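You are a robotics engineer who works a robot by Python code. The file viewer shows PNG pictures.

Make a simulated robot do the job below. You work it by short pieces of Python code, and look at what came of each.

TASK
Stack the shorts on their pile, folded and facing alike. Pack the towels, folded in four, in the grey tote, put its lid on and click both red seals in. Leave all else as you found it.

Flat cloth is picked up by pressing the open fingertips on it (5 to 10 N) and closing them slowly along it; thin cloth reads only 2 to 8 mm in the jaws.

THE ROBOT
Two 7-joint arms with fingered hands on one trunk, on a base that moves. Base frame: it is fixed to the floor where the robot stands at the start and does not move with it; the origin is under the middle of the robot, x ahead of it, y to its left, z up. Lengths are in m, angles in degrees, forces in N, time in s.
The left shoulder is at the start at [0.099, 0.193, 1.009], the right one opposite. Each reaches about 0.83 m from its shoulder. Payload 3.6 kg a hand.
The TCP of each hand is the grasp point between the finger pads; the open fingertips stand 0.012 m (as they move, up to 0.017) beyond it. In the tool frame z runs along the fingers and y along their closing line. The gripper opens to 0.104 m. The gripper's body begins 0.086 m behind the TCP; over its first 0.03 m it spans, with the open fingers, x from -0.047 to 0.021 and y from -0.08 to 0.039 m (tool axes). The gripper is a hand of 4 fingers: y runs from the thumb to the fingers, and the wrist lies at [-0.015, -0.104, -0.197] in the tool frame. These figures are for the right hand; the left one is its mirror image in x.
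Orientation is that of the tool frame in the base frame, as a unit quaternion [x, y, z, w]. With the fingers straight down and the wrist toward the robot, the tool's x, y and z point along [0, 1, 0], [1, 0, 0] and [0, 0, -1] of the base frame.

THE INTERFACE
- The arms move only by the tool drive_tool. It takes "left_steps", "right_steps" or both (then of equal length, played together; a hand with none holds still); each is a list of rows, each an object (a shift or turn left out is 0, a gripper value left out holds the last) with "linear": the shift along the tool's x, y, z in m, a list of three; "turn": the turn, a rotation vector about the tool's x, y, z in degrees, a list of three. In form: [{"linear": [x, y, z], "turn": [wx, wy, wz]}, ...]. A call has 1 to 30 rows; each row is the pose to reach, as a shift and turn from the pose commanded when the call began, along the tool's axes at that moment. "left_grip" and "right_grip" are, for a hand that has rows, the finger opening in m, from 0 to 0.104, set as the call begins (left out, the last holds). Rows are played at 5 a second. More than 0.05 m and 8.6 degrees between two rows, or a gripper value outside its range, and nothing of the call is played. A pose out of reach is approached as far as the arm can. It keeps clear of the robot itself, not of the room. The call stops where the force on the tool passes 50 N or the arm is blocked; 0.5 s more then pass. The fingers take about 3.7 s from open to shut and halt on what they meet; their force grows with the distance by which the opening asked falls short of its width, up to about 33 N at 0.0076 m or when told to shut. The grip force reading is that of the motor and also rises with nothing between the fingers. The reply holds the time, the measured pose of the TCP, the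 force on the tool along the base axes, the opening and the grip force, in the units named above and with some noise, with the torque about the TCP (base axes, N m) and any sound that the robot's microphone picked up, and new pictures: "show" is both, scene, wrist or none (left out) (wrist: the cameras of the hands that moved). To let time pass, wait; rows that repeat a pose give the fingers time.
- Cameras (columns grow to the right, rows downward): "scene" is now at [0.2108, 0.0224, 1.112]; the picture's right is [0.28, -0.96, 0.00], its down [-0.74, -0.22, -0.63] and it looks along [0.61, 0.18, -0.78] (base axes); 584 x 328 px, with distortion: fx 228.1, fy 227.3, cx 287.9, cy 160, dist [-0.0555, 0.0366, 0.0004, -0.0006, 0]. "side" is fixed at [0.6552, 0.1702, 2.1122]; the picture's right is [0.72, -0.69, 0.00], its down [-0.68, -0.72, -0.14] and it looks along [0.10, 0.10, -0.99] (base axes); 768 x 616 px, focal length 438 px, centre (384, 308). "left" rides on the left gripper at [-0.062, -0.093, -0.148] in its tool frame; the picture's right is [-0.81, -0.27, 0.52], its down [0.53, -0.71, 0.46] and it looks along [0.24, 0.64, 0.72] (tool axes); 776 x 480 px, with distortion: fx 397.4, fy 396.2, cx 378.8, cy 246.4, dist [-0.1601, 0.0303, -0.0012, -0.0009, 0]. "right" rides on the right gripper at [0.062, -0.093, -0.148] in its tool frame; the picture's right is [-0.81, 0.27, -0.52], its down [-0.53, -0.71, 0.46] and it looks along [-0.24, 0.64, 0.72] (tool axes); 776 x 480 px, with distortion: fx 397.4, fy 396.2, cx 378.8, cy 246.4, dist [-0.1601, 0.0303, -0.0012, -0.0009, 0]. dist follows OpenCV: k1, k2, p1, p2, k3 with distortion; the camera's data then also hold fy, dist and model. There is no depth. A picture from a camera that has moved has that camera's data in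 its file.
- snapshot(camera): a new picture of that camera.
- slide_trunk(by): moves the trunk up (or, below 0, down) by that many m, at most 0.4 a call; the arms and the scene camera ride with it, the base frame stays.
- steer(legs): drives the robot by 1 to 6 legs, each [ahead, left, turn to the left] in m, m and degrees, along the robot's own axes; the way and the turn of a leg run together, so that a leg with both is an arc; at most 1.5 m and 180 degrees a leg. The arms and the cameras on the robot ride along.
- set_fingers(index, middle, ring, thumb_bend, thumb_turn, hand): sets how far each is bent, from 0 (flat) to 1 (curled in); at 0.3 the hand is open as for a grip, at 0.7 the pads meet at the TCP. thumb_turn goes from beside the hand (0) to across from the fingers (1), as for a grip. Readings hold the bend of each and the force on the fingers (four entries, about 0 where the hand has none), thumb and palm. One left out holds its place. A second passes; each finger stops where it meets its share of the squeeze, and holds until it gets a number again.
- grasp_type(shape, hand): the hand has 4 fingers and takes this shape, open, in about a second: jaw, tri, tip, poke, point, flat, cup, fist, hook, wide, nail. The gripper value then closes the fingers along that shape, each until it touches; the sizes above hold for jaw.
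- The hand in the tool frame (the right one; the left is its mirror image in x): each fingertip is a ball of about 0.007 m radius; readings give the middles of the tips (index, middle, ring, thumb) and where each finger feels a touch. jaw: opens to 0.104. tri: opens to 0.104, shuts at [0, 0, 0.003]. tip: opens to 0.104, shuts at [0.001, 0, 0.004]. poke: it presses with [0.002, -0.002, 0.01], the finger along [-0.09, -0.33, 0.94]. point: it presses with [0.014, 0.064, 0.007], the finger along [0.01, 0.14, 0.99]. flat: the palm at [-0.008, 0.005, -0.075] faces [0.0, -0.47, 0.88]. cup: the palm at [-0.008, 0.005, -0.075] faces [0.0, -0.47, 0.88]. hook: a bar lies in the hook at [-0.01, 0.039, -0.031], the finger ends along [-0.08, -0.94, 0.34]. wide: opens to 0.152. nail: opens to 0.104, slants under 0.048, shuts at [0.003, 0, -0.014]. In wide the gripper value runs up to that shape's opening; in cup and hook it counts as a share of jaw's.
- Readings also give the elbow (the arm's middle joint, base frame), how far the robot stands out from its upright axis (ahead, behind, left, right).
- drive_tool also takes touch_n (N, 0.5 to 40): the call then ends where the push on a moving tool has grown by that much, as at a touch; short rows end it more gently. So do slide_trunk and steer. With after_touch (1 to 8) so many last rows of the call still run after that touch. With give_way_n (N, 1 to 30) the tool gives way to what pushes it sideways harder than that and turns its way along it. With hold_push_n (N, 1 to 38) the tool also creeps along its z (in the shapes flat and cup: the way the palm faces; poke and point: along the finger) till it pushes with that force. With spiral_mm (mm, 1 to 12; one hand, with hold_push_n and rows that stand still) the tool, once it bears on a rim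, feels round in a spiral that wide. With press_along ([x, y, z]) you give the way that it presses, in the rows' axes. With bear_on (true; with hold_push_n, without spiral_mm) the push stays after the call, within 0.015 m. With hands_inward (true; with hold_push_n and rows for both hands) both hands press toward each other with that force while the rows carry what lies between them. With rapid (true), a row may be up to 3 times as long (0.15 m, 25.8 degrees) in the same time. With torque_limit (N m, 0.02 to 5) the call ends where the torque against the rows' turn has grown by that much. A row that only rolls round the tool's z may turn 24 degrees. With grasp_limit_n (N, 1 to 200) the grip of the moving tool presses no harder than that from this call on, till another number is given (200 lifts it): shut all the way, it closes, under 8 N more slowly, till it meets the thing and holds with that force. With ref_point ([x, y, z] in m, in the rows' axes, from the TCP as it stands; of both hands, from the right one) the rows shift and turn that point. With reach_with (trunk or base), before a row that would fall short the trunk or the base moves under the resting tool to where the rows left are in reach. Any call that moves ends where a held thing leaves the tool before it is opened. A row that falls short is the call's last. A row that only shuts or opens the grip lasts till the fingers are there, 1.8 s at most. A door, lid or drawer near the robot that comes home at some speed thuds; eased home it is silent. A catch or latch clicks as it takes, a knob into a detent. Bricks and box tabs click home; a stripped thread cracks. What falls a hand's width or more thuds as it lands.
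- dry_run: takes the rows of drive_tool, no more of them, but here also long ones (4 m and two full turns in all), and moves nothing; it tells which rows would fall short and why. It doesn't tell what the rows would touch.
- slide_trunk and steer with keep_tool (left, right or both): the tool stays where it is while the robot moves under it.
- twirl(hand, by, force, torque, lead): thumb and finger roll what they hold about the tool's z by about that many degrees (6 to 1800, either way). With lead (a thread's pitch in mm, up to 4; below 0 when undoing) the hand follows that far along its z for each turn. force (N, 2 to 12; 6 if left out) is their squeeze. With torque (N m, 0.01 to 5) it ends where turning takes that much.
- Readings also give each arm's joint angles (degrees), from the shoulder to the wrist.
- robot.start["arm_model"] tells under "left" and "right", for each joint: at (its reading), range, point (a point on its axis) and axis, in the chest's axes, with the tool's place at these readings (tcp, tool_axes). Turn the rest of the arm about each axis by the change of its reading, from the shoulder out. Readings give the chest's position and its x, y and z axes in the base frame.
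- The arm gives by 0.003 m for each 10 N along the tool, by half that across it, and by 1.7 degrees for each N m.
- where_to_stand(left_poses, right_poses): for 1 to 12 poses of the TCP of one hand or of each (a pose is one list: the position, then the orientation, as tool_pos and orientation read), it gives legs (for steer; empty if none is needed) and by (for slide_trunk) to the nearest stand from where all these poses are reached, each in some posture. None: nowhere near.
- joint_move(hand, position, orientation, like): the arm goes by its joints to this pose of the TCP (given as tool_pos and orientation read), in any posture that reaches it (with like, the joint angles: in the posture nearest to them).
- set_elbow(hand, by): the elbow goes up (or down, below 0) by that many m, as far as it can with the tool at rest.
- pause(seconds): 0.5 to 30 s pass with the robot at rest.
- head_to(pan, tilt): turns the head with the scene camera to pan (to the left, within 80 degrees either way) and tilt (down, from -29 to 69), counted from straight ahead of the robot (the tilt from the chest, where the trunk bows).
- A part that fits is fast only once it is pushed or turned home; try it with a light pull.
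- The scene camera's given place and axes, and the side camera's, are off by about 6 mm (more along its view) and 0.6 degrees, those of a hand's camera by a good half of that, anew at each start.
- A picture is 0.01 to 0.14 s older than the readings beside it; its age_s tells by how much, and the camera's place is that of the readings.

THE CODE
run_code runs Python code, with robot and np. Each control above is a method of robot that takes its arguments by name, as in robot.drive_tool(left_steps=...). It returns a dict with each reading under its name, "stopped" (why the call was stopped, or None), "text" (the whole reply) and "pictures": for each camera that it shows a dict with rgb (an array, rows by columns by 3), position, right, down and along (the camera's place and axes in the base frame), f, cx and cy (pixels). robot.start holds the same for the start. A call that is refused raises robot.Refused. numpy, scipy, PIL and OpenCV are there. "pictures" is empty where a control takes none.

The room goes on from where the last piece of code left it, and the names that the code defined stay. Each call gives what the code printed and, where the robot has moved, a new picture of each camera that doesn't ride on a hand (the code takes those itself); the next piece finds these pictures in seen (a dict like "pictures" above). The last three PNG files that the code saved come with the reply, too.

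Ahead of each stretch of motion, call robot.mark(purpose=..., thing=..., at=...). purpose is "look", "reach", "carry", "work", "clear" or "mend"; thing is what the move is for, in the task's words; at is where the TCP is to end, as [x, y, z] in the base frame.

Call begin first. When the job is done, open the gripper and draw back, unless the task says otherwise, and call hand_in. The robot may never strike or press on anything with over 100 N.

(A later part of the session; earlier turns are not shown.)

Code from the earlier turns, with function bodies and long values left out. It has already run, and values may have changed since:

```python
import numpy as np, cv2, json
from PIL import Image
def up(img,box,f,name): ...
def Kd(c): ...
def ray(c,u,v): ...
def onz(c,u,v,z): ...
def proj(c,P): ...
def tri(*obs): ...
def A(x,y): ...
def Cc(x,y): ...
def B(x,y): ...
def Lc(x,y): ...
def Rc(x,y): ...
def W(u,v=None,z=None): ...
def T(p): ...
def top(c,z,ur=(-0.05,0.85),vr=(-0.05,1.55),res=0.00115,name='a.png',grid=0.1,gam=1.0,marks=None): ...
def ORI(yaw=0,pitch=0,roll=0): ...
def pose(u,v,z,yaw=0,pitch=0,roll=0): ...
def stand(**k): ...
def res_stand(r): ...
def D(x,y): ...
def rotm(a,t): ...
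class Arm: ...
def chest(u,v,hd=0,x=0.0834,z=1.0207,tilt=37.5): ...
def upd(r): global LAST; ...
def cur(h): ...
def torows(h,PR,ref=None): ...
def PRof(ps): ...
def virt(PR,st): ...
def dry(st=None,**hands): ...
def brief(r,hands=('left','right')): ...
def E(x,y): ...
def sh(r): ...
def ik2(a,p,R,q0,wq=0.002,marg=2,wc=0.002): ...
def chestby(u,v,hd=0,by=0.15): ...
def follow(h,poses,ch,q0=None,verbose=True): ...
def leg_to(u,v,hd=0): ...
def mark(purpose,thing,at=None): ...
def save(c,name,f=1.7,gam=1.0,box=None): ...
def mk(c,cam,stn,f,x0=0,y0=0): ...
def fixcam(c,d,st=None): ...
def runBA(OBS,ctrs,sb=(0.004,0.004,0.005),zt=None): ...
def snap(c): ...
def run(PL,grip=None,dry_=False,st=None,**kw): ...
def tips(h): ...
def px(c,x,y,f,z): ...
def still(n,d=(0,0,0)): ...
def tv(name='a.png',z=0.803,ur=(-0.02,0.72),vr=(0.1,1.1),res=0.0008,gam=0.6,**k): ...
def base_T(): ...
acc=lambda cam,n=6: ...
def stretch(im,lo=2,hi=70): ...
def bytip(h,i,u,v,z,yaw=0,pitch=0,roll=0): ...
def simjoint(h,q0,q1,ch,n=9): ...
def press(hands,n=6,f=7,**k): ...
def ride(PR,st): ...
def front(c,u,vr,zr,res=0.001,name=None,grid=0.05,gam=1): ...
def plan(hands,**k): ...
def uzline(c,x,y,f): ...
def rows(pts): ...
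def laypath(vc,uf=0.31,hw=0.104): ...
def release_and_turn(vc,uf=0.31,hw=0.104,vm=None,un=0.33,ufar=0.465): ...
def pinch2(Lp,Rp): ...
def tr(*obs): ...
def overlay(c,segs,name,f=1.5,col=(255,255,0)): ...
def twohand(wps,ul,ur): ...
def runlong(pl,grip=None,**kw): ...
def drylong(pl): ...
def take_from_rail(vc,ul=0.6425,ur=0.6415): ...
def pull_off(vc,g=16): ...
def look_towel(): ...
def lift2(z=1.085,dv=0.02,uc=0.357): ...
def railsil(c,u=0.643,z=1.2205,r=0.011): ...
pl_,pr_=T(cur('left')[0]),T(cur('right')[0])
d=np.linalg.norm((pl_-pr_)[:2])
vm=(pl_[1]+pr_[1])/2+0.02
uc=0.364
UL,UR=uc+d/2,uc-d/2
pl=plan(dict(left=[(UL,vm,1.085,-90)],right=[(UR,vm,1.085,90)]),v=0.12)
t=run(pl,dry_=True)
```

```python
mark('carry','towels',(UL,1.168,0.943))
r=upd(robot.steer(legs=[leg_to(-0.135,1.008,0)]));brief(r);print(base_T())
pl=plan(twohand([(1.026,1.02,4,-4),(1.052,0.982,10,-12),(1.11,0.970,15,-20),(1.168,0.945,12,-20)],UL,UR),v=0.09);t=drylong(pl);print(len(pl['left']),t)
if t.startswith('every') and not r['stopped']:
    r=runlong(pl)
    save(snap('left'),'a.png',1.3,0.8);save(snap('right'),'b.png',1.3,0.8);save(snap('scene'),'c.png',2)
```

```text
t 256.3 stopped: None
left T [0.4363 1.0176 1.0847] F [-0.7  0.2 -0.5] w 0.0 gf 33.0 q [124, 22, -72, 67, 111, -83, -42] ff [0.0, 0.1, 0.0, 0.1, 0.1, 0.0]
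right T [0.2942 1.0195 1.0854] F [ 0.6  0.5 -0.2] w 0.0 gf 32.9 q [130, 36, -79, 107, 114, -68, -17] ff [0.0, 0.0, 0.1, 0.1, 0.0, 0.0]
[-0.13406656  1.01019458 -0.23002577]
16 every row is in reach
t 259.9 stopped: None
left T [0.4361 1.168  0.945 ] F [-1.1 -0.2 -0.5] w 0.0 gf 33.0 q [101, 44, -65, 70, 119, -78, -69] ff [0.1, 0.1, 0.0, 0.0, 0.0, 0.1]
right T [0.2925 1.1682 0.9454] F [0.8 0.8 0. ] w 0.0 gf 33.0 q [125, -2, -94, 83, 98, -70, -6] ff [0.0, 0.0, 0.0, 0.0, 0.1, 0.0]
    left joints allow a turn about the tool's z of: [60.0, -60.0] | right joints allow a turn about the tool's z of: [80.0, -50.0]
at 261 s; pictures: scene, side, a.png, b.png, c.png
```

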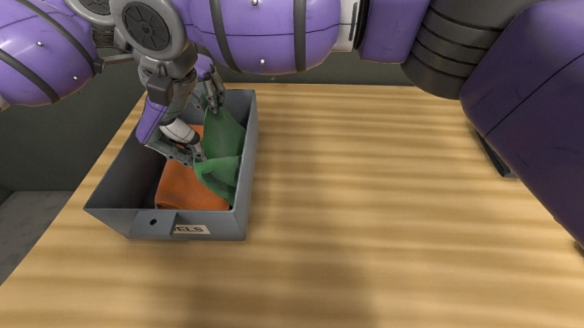

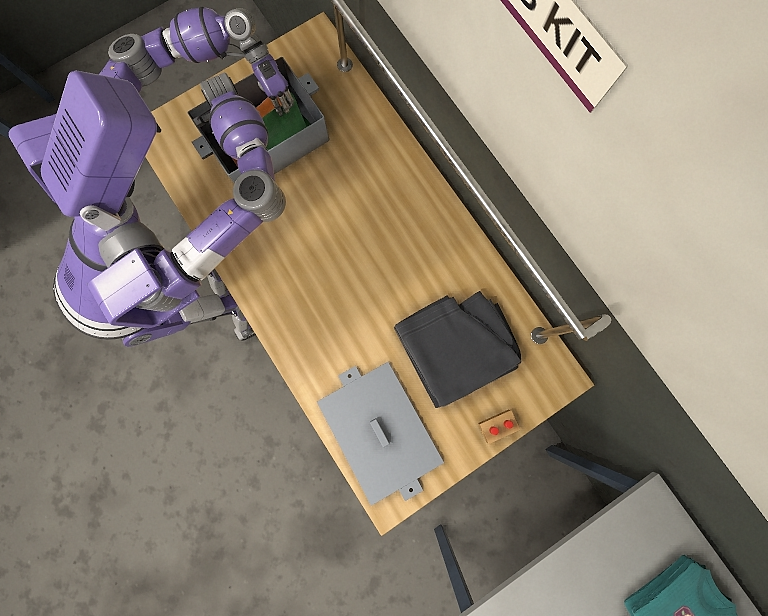

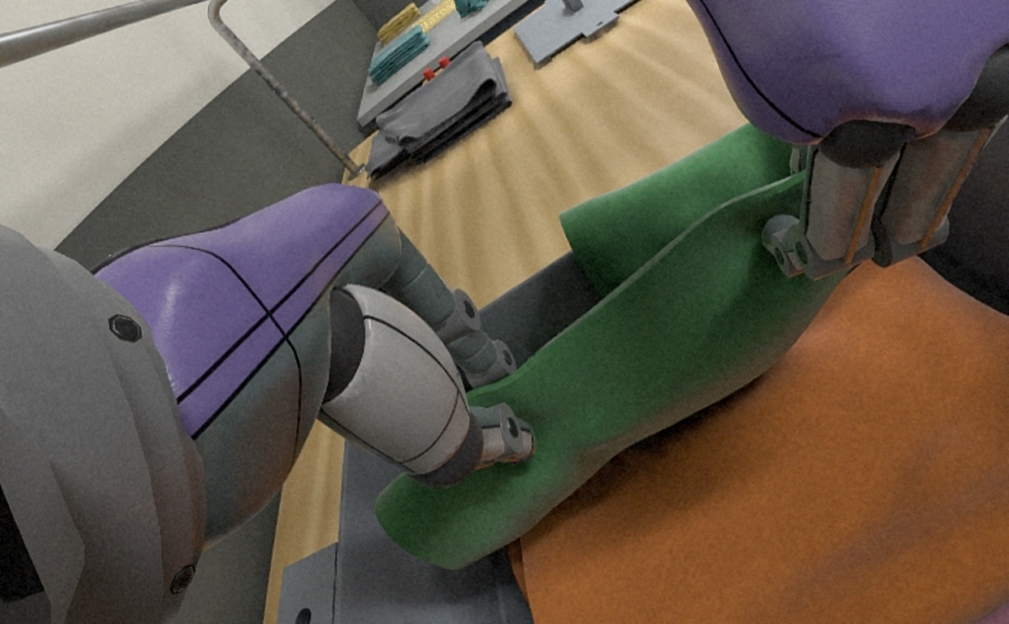

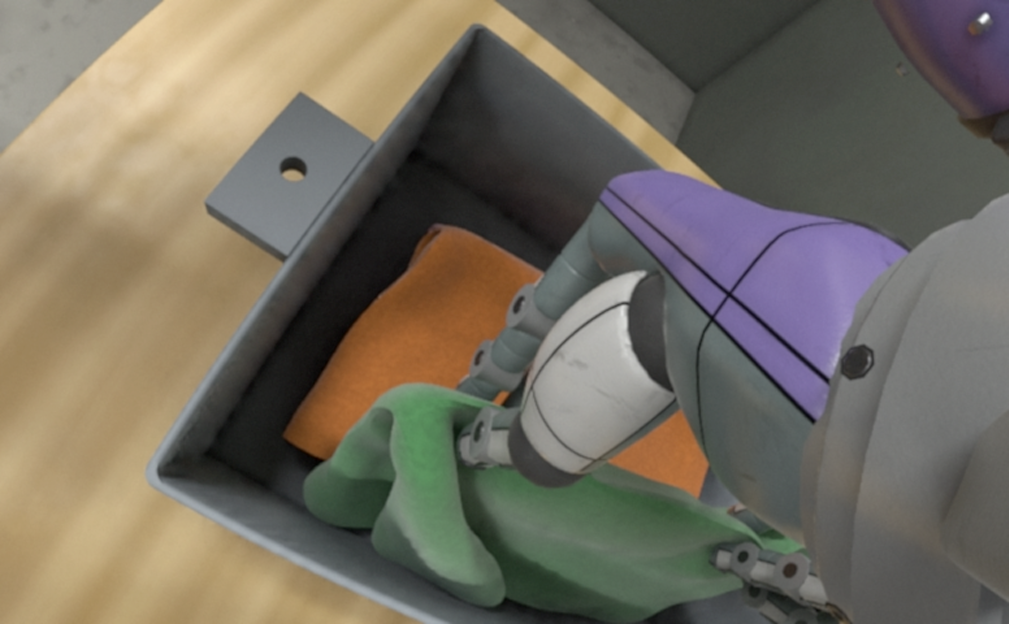

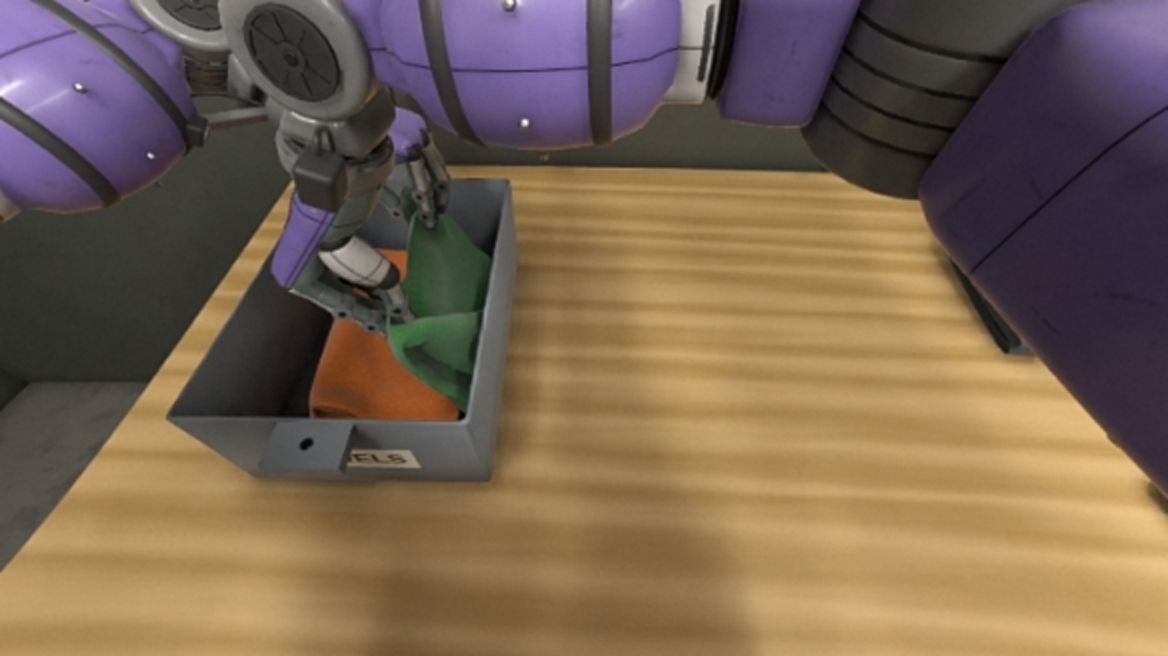

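```python
pl=plan(twohand([(1.205,0.934,5,-15),(1.238,0.908,-5,-9),(1.254,0.882,-11,-3)],UL,UR),v=0.065);t=drylong(pl);print(len(pl['left']),t)
if t.startswith('every'):
    mark('carry','towels',(UL,1.254,0.882))
    r=runlong(pl)
    save(snap('left'),'a.png',1.3,0.8);save(snap('right'),'b.png',1.3,0.8);save(snap('scene'),'c.png',4,box=(60,60,280,260))
```

```text
11 every row is in reach
t 263.8 stopped: None
left T [0.4353 1.254  0.8829] F [-1.8 -0.9  0.3] w 0.0 gf 33.1 q [104, 45, -73, 69, 102, -82, -69] ff [0.0, 0.0, 0.0, 0.0, 0.0, 0.1]
right T [0.2921 1.2533 0.8821] F [1.3 0.7 1.4] w 0.0 gf 33.5 q [111, -6, -93, 76, 88, -52, -9] ff [0.0, 0.1, 0.1, 0.1, 0.0, 0.0]
    left joints allow a turn about the tool's z of: [60.0, -50.0] | right joints allow a turn about the tool's z of: [90.0, -40.0]
at 265 s; pictures: scene, side, a.png, b.png, c.png
```

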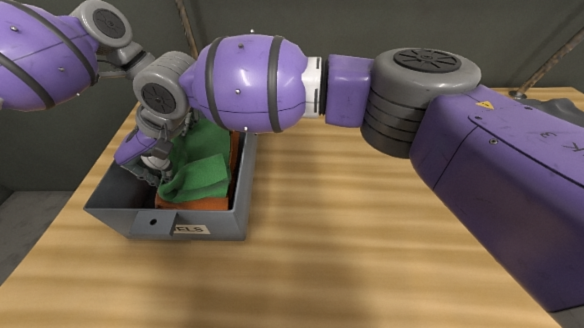

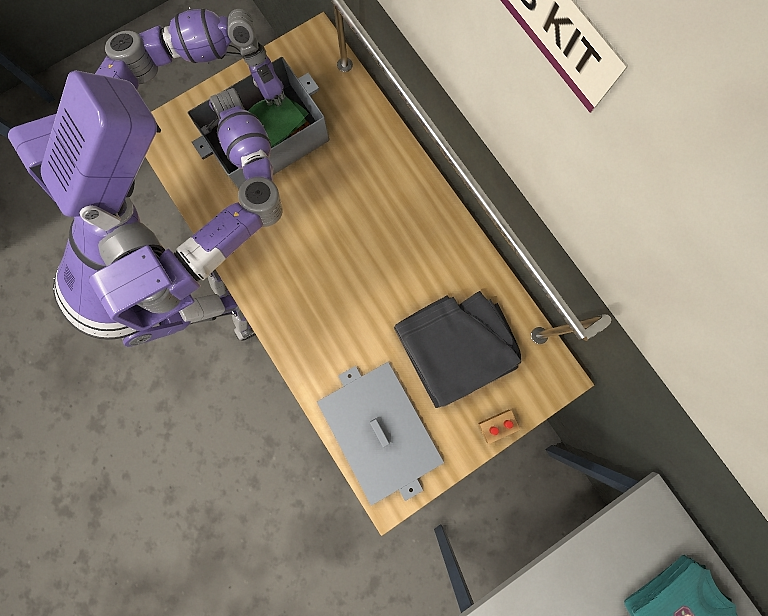

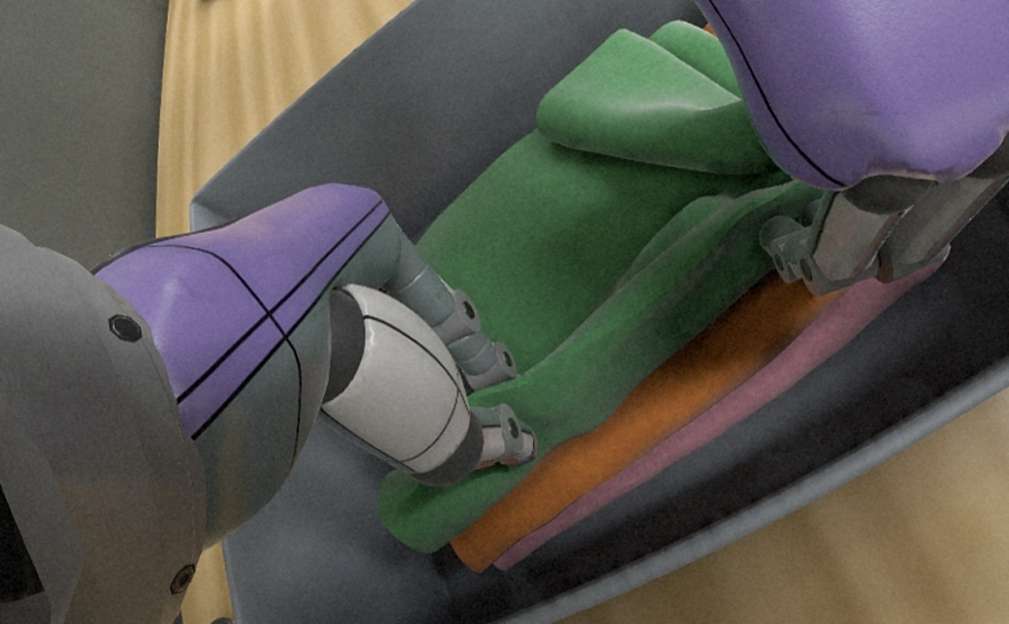

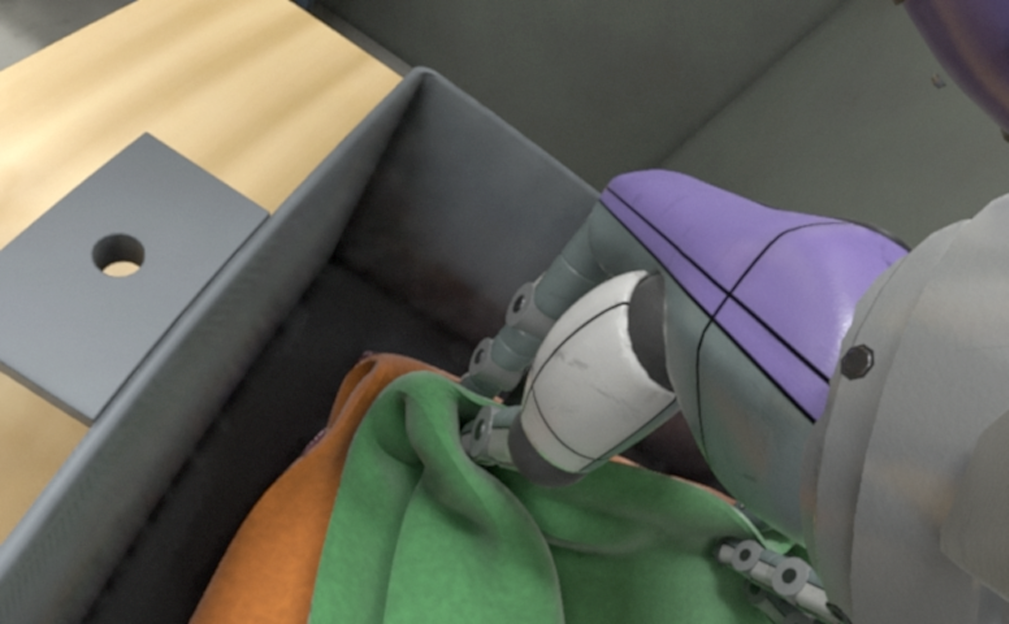

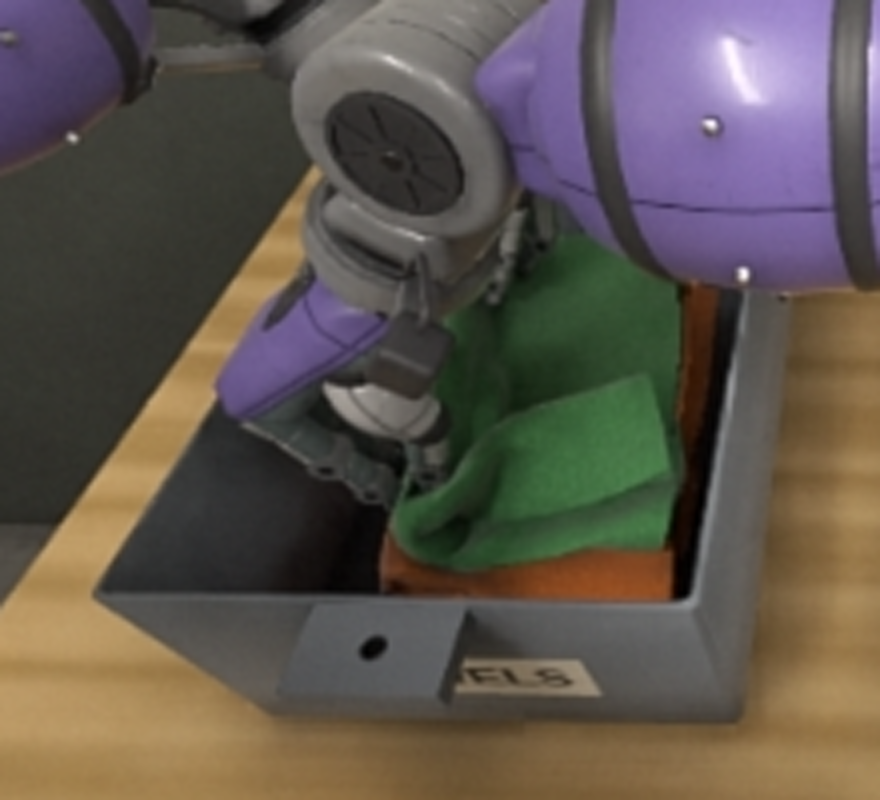

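```python
z0=0.882
pl=plan(twohand([(1.254,z0+0.004,-11,-2),(1.24,z0+0.05,-10,-2)],UL,UR),n=9,ease=0.9);t=drylong(pl);print(t)
if t.startswith('every'):
    mark('clear','towels',(UL,1.24,z0+0.05))
    r=run(pl,grip=dict(left=0.038,right=0.038))
    save(snap('left'),'a.png',1.3,0.8);save(snap('right'),'b.png',1.3,0.8);save(snap('scene'),'c.png',4,box=(60,60,280,260))
```

```text
every row is in reach
t 267.7 stopped: None
left T [0.4359 1.2401 0.9315] F [-0.4 -0.1  0.1] w 0.04 gf 0.0 q [109, 45, -73, 71, 104, -85, -65] ff [0.1, 0.1, 0.1, 0.0, 0.1, 0.0]
right T [0.2918 1.2404 0.9316] F [0.5 0.9 0.4] w 0.0383 gf 0.1 q [115, -3, -89, 82, 90, -56, -7] ff [0.0, 0.0, 0.0, 0.0, 0.1, 0.0]
    left joints allow a turn about the tool's z of: [60.0, -50.0] | right joints allow a turn about the tool's z of: [90.0, -50.0]
at 268 s; pictures: scene, side, a.png, b.png, c.png
```

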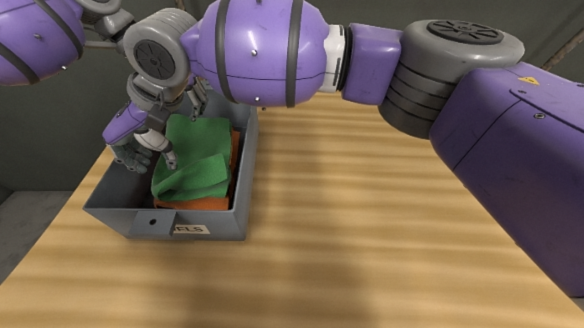

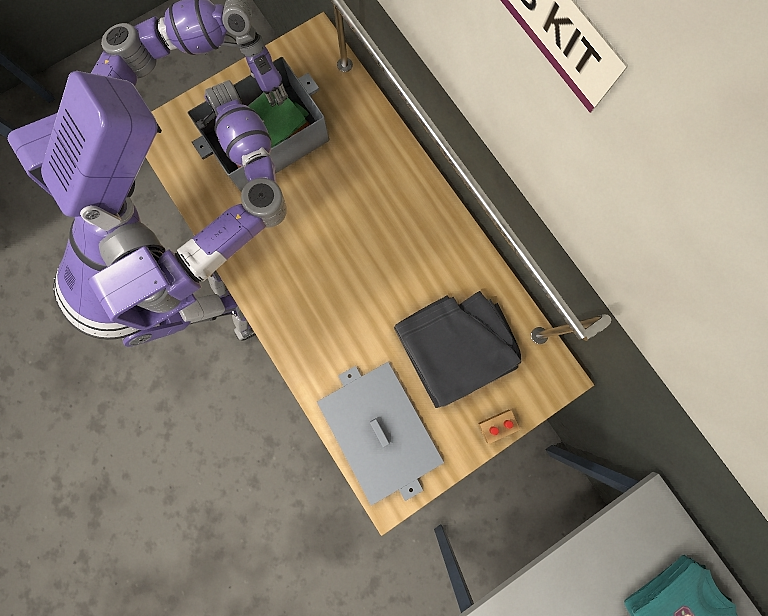

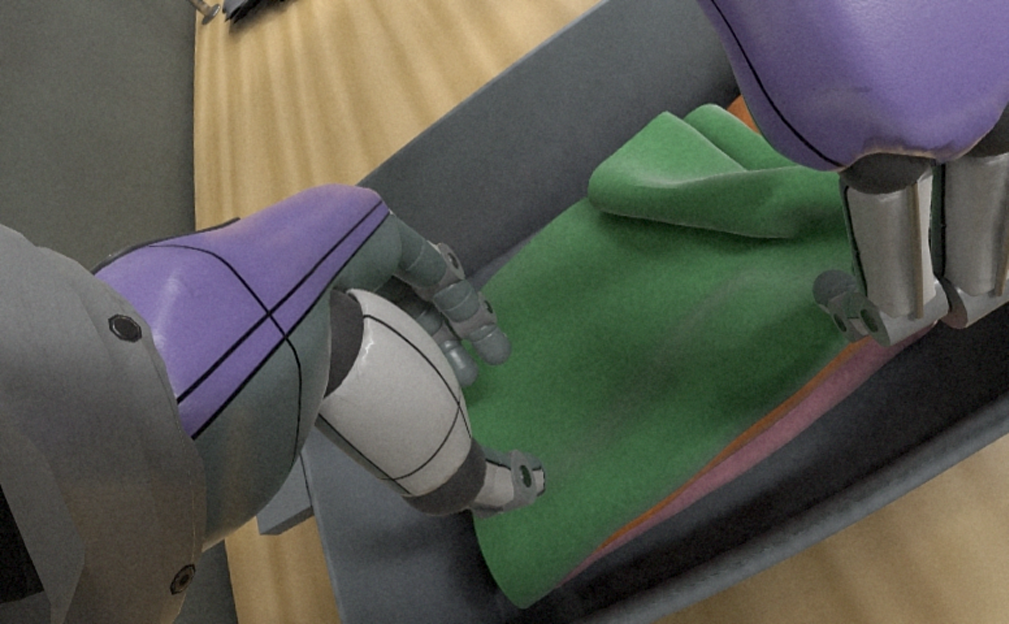

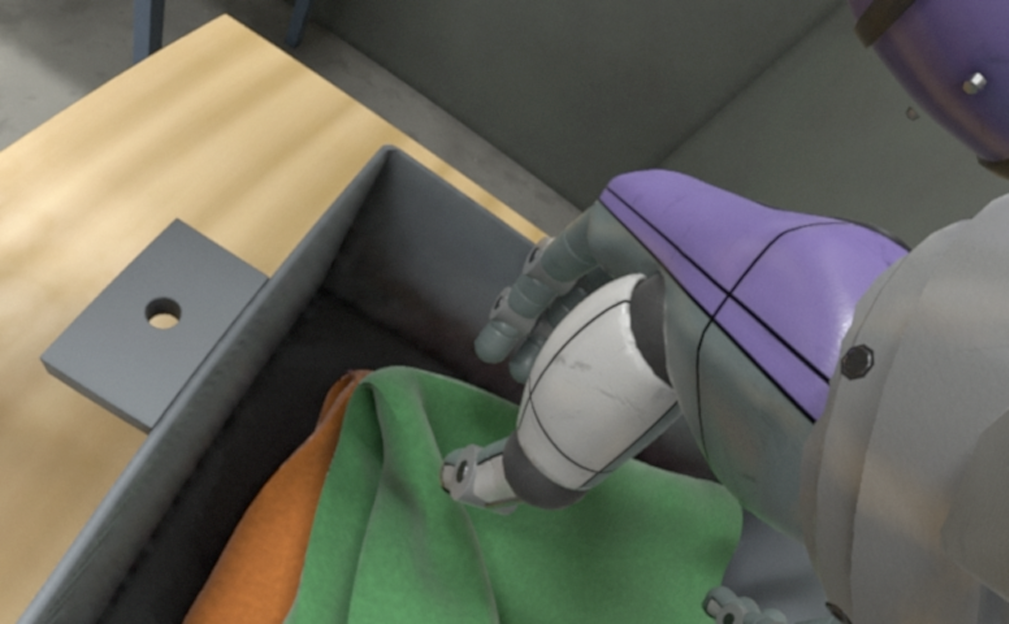

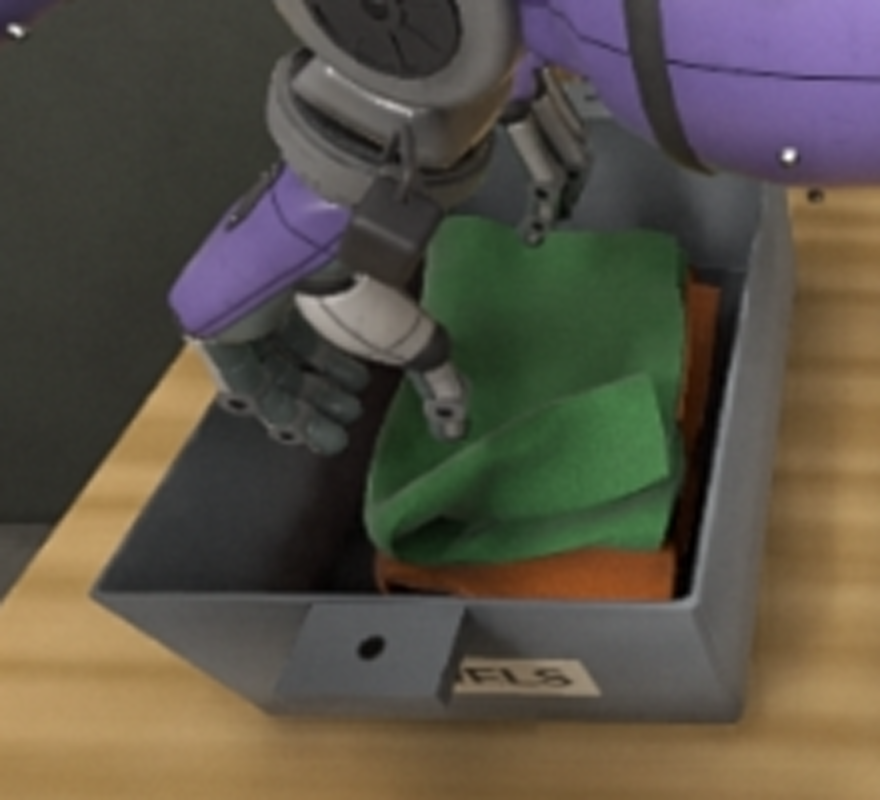

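```python
sc=acc('scene',6);cl=acc('left',4);cr=acc('right',4);sd=acc('side',4)
Image.fromarray(np.vstack([np.hstack([top(c,0.875,(0.19,0.53),(1.08,1.34),0.0005,None,0.05,0.8) for c in(sc,cl)]),np.hstack([top(c,0.875,(0.19,0.53),(1.08,1.34),0.0005,None,0.05,0.8) for c in(cr,sd)])])).save('a.png')
save(sc,'b.png',9,0.8,box=(140,135,250,220));save(cl,'c.png',3.5,0.8,box=(420,50,700,260))
```

```text
at 268 s; pictures: a.png, b.png, c.png
```

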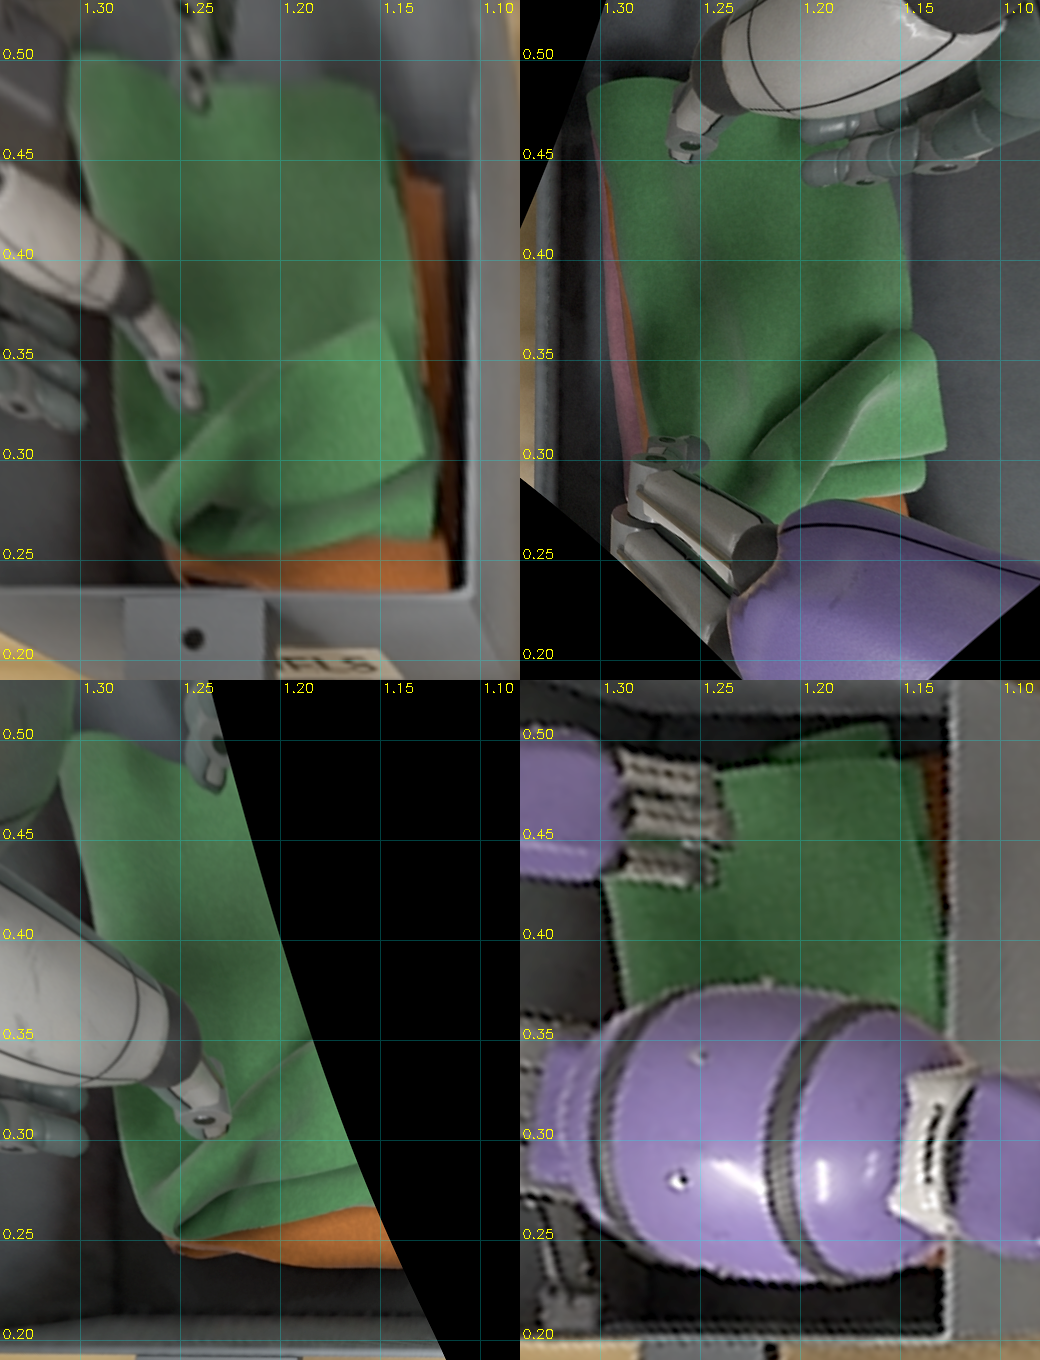

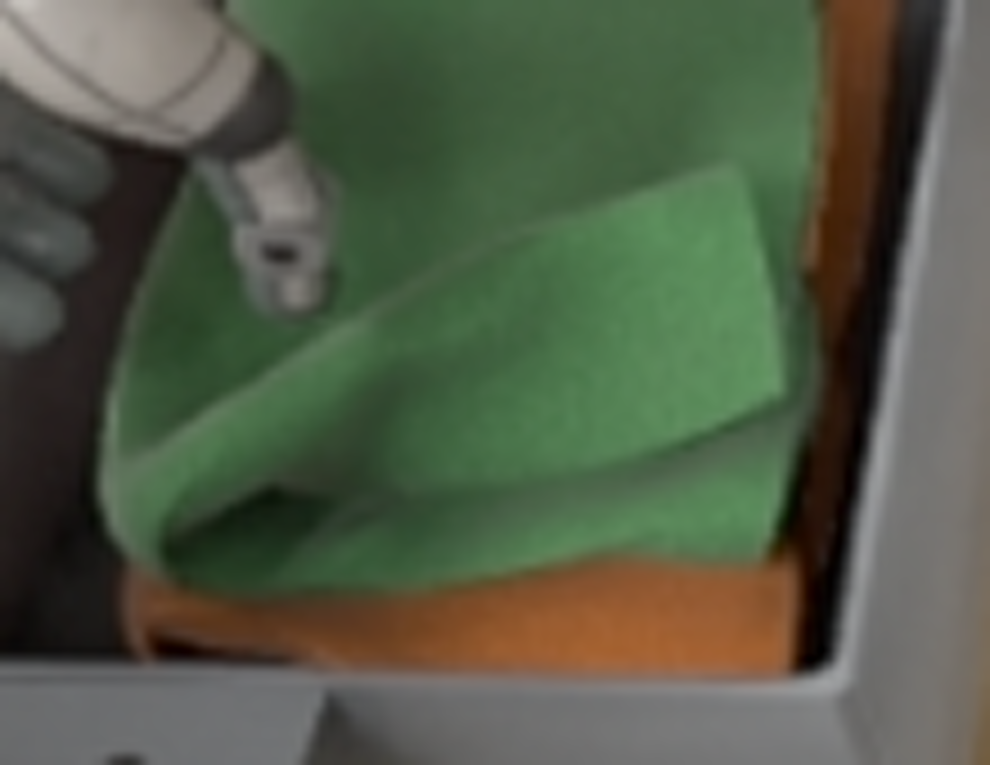

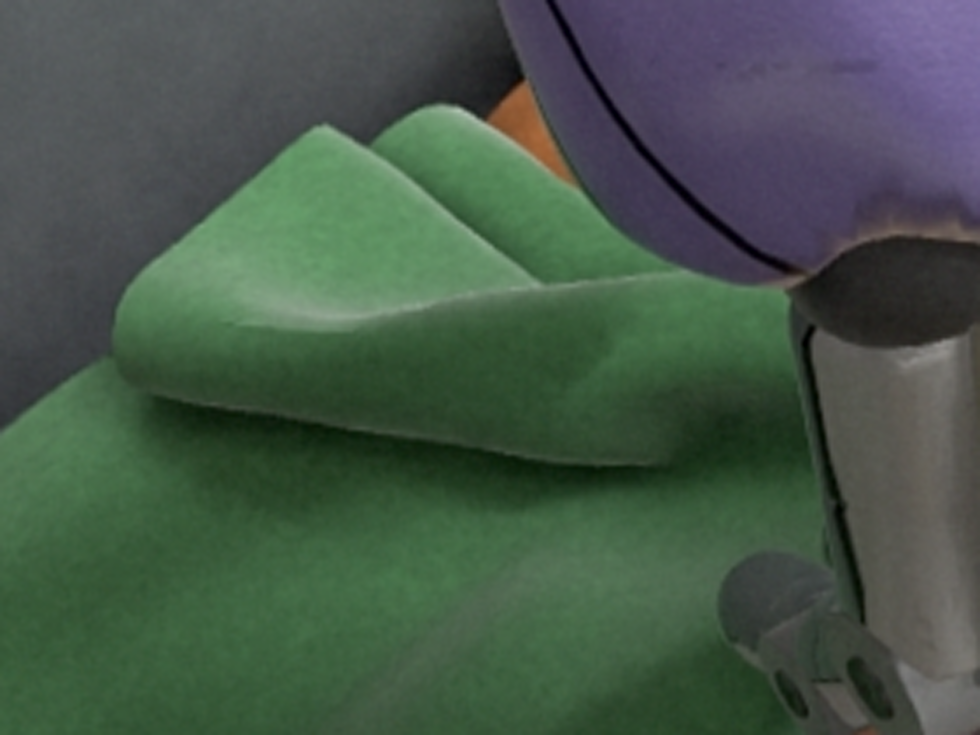

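```python
print('top near corner',tr((sc,782,400,9,140,135),(cl,322,125,3.5,420,50)))
print('top far corner',tr((sc,735,165,9,140,135),(cl,150,265,3.5,420,50)))
print('bottom near corner',tr((sc,772,545,9,140,135),(cl,435,105,3.5,420,50)))
for c in (sc,cl,cr,sd): print(T(np.array(c['position'])).round(3))
save(cr,'a.png',3,0.7,box=(180,250,480,480))
save(sd,'b.png',10,0.7,box=(235,80,335,180))
print(tips('right'),tips('left'))
```

```text
top near corner (array([0.3042, 1.1276, 0.8732]), [0.0016, 0.0016])
top far corner (array([0.3525, 1.145 , 0.893 ]), [0.0021, 0.0021])
bottom near corner (array([0.2782, 1.1275, 0.8566]), [0.0033, 0.0033])
[0.046 1.011 1.252]
[0.375 1.311 1.095]
[0.23  1.151 1.084]
[0.261 0.374 2.121]
[[0.2863 1.2666 0.927 ]
 [0.3031 1.2658 0.9269]
 [0.3186 1.2672 0.931 ]
 [0.2917 1.2136 0.9297]] [[0.4301 1.214  0.9233]
 [0.4473 1.2143 0.9224]
 [0.4633 1.2139 0.9268]
 [0.4363 1.2673 0.9339]]
at 268 s; pictures: a.png, b.png
```

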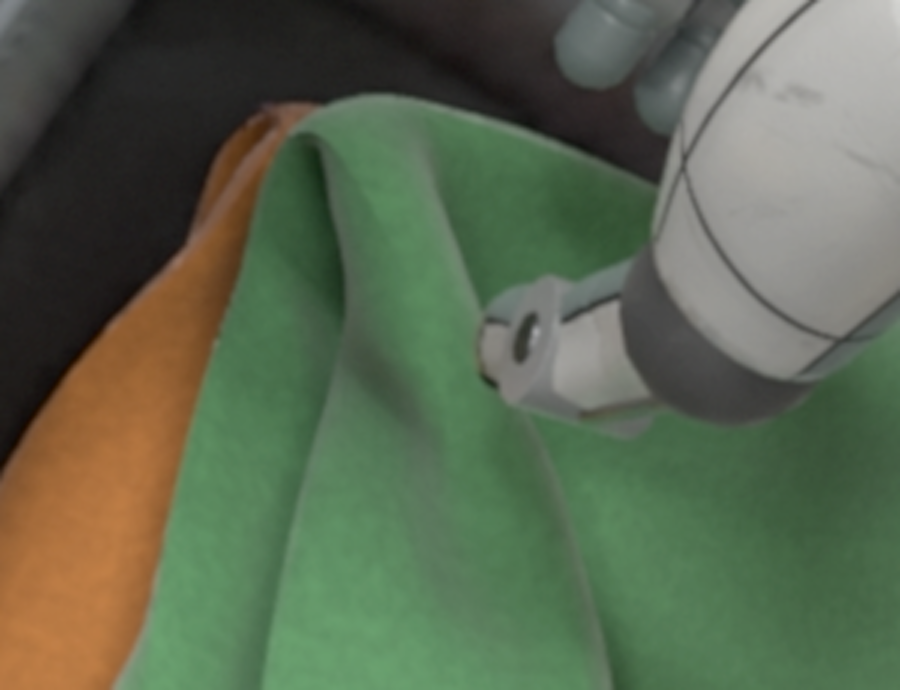

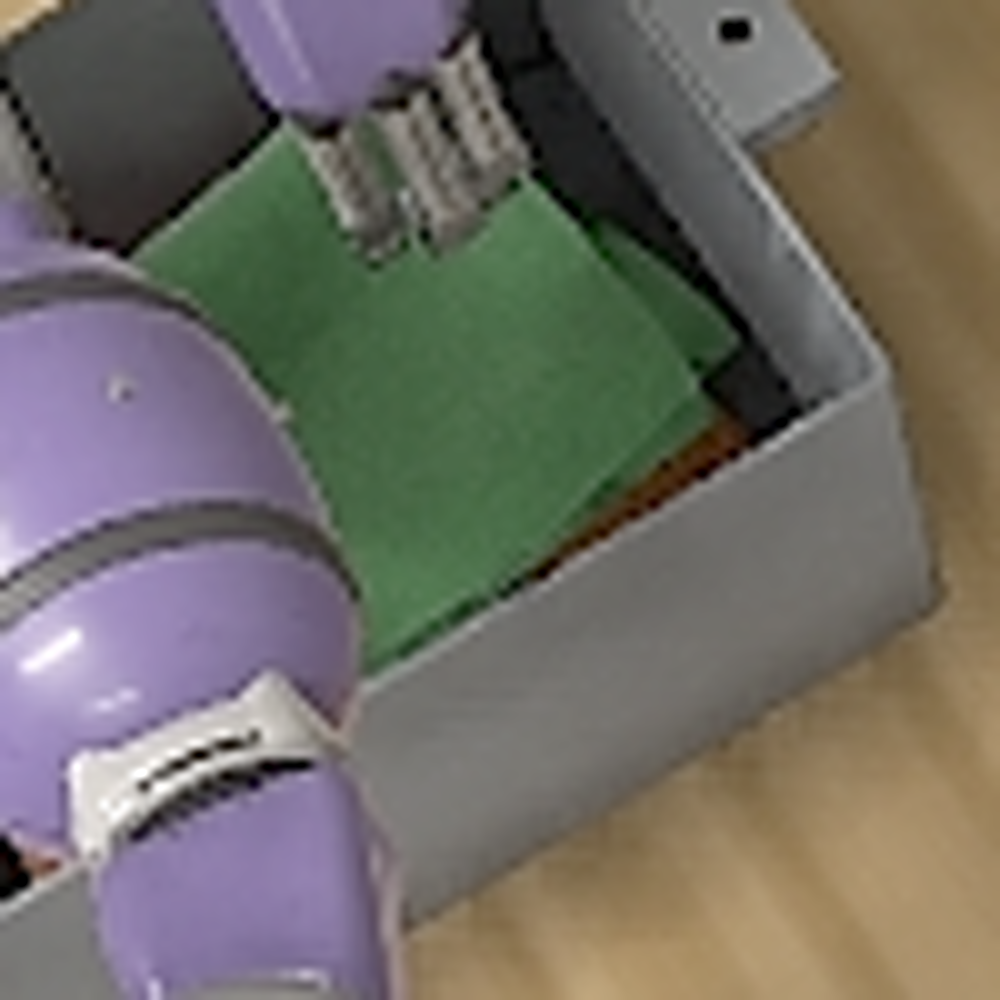

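```python
def bypt(pt,u,v,z,yaw=0,pitch=0,roll=0):
    R=ORI(yaw,pitch,roll);p=T(W(u,v,z)-R@np.array(pt));return (p[0],p[1],p[2],yaw,pitch,roll)
th=[0,-0.0455,0.003]
Ra=[bypt(th,0.322,1.17,0.922,90,12),bypt(th,0.333,1.153,0.902,90,19)]
Rb=[bypt(th,0.323,1.152,0.875,90,20),bypt(th,0.307,1.152,0.865,90,20),bypt(th,0.274,1.151,0.863,90,20),bypt(th,0.268,1.153,0.895,90,17)]
print(np.round(Ra+Rb,3))
a=plan(dict(right=Ra),v=0.06,w=16,ease=0.2);b=plan(dict(right=Rb),v=0.04,ease=0.2,starts=dict(right=a['right'][-1]))
pl=dict(right=a['right']+b['right']);t=drylong(pl);print(len(a['right']),len(b['right']),t)
if t.startswith('every'):
    mark('mend','towels',Rb[-1])
    r=runlong(pl,grip=dict(right=0.075));print(tips('right'))
    save(snap('left'),'a.png',1.3,0.8);save(snap('right'),'b.png',1.3,0.8);save(snap('scene'),'c.png',4,box=(60,60,280,260))
```

```text
[[ 0.322  1.214  0.934 90.    12.     0.   ]
 [ 0.333  1.195  0.92  90.    19.     0.   ]
 [ 0.323  1.194  0.893 90.    20.     0.   ]
 [ 0.307  1.194  0.883 90.    20.     0.   ]
 [ 0.274  1.193  0.881 90.    20.     0.   ]
 [ 0.268  1.196  0.911 90.    17.     0.   ]]
8 16 every row is in reach
t 273.0 stopped: None
right T [0.2682 1.1957 0.9116] F [0.  0.3 0.2] w 0.0743 gf 0.1 q [103, 17, -87, 104, 79, -38, -6] ff [0.1, 0.0, 0.0, 0.1, 0.0, 0.1]
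    right joints allow a turn about the tool's z of: [170.0, -160.0]
[[0.2623 1.2386 0.9204]
 [0.2797 1.2393 0.9206]
 [0.2966 1.2388 0.9247]
 [0.2686 1.1536 0.8954]]
at 273 s; pictures: scene, side, a.png, b.png, c.png
```

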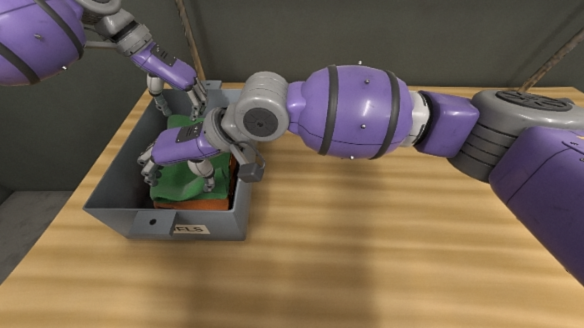

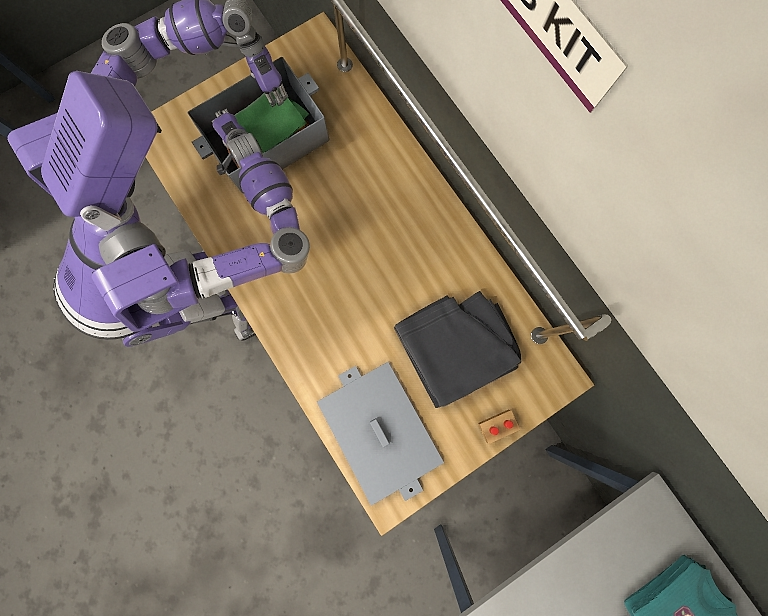

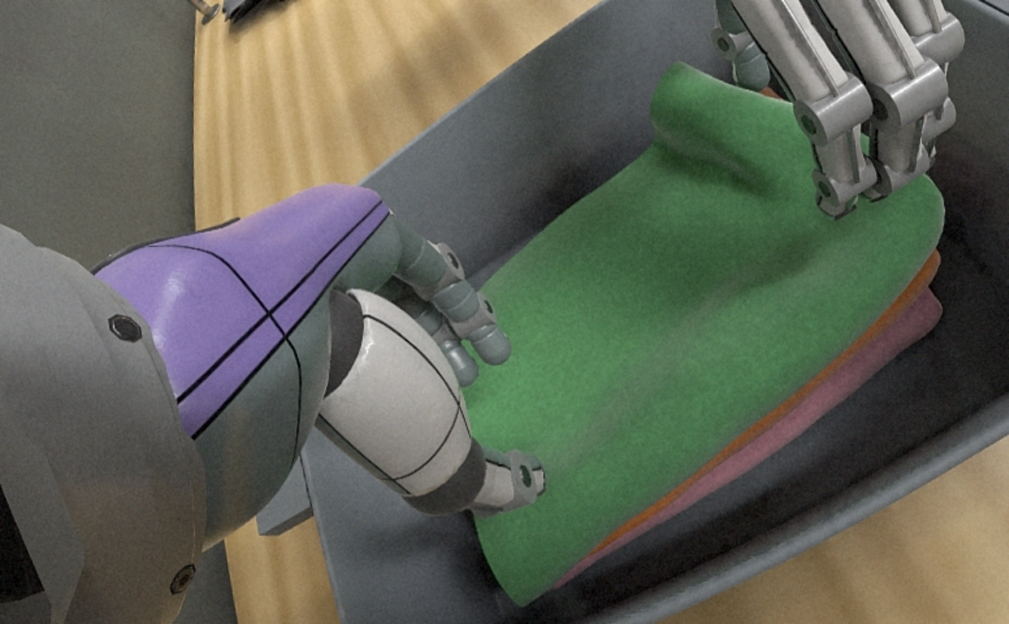

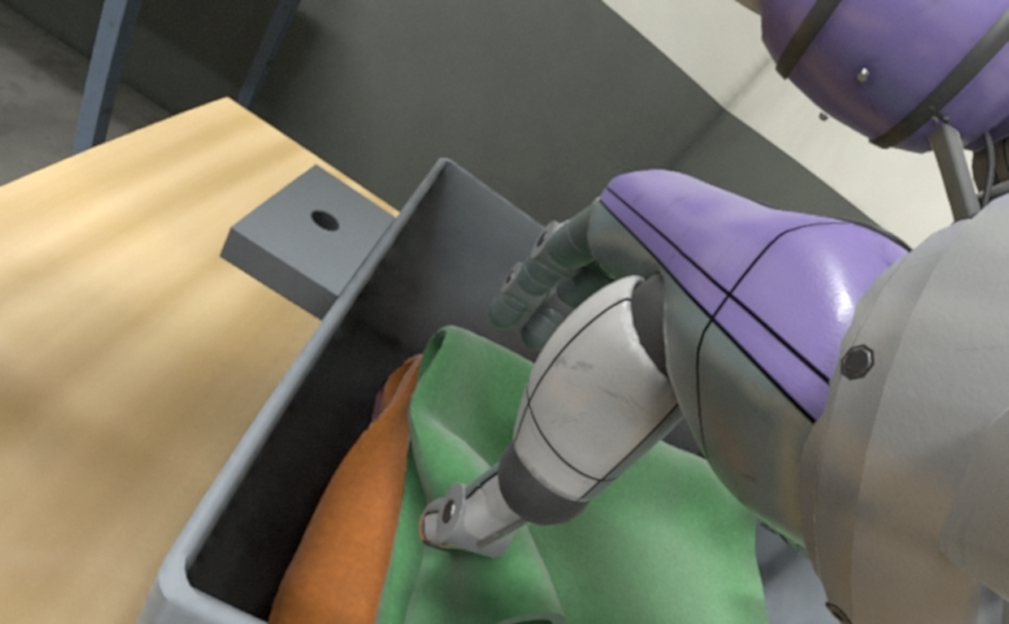

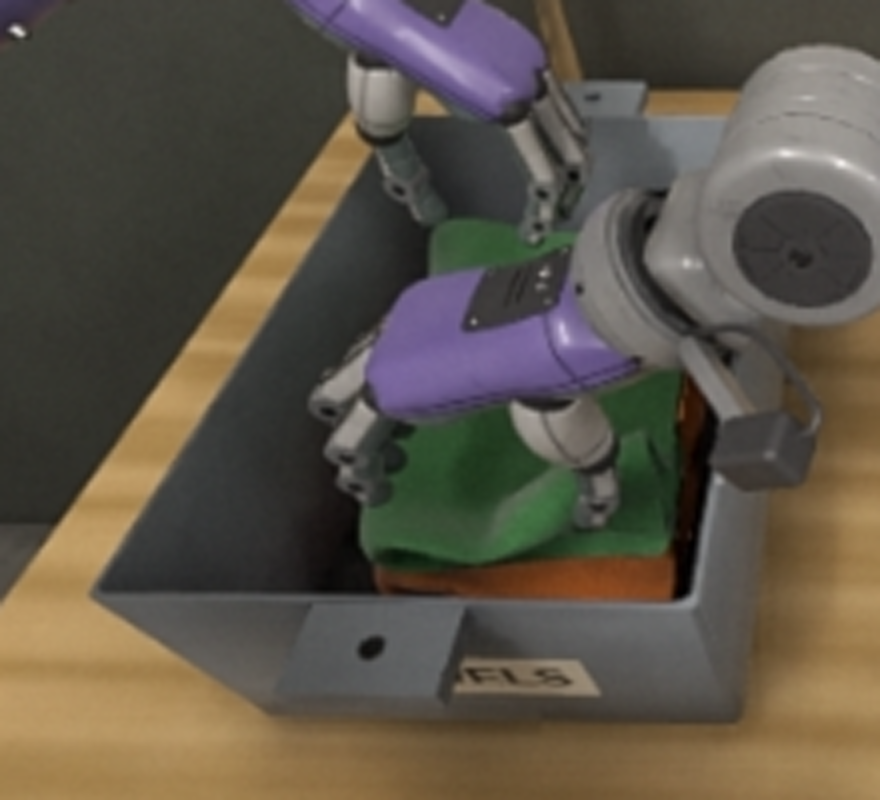

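```python
sc=acc('scene',6);cl=acc('left',4);cr=acc('right',4)
Image.fromarray(np.hstack([top(c,0.87,(0.2,0.42),(1.09,1.31),0.0005,None,0.05,0.7) for c in(sc,cl,cr)])).save('a.png')
save(cr,'b.png',4,0.7,box=(250,250,500,480));save(cl,'c.png',4,0.7,box=(440,0,700,220))
```

```text
at 273 s; pictures: a.png, b.png, c.png
```

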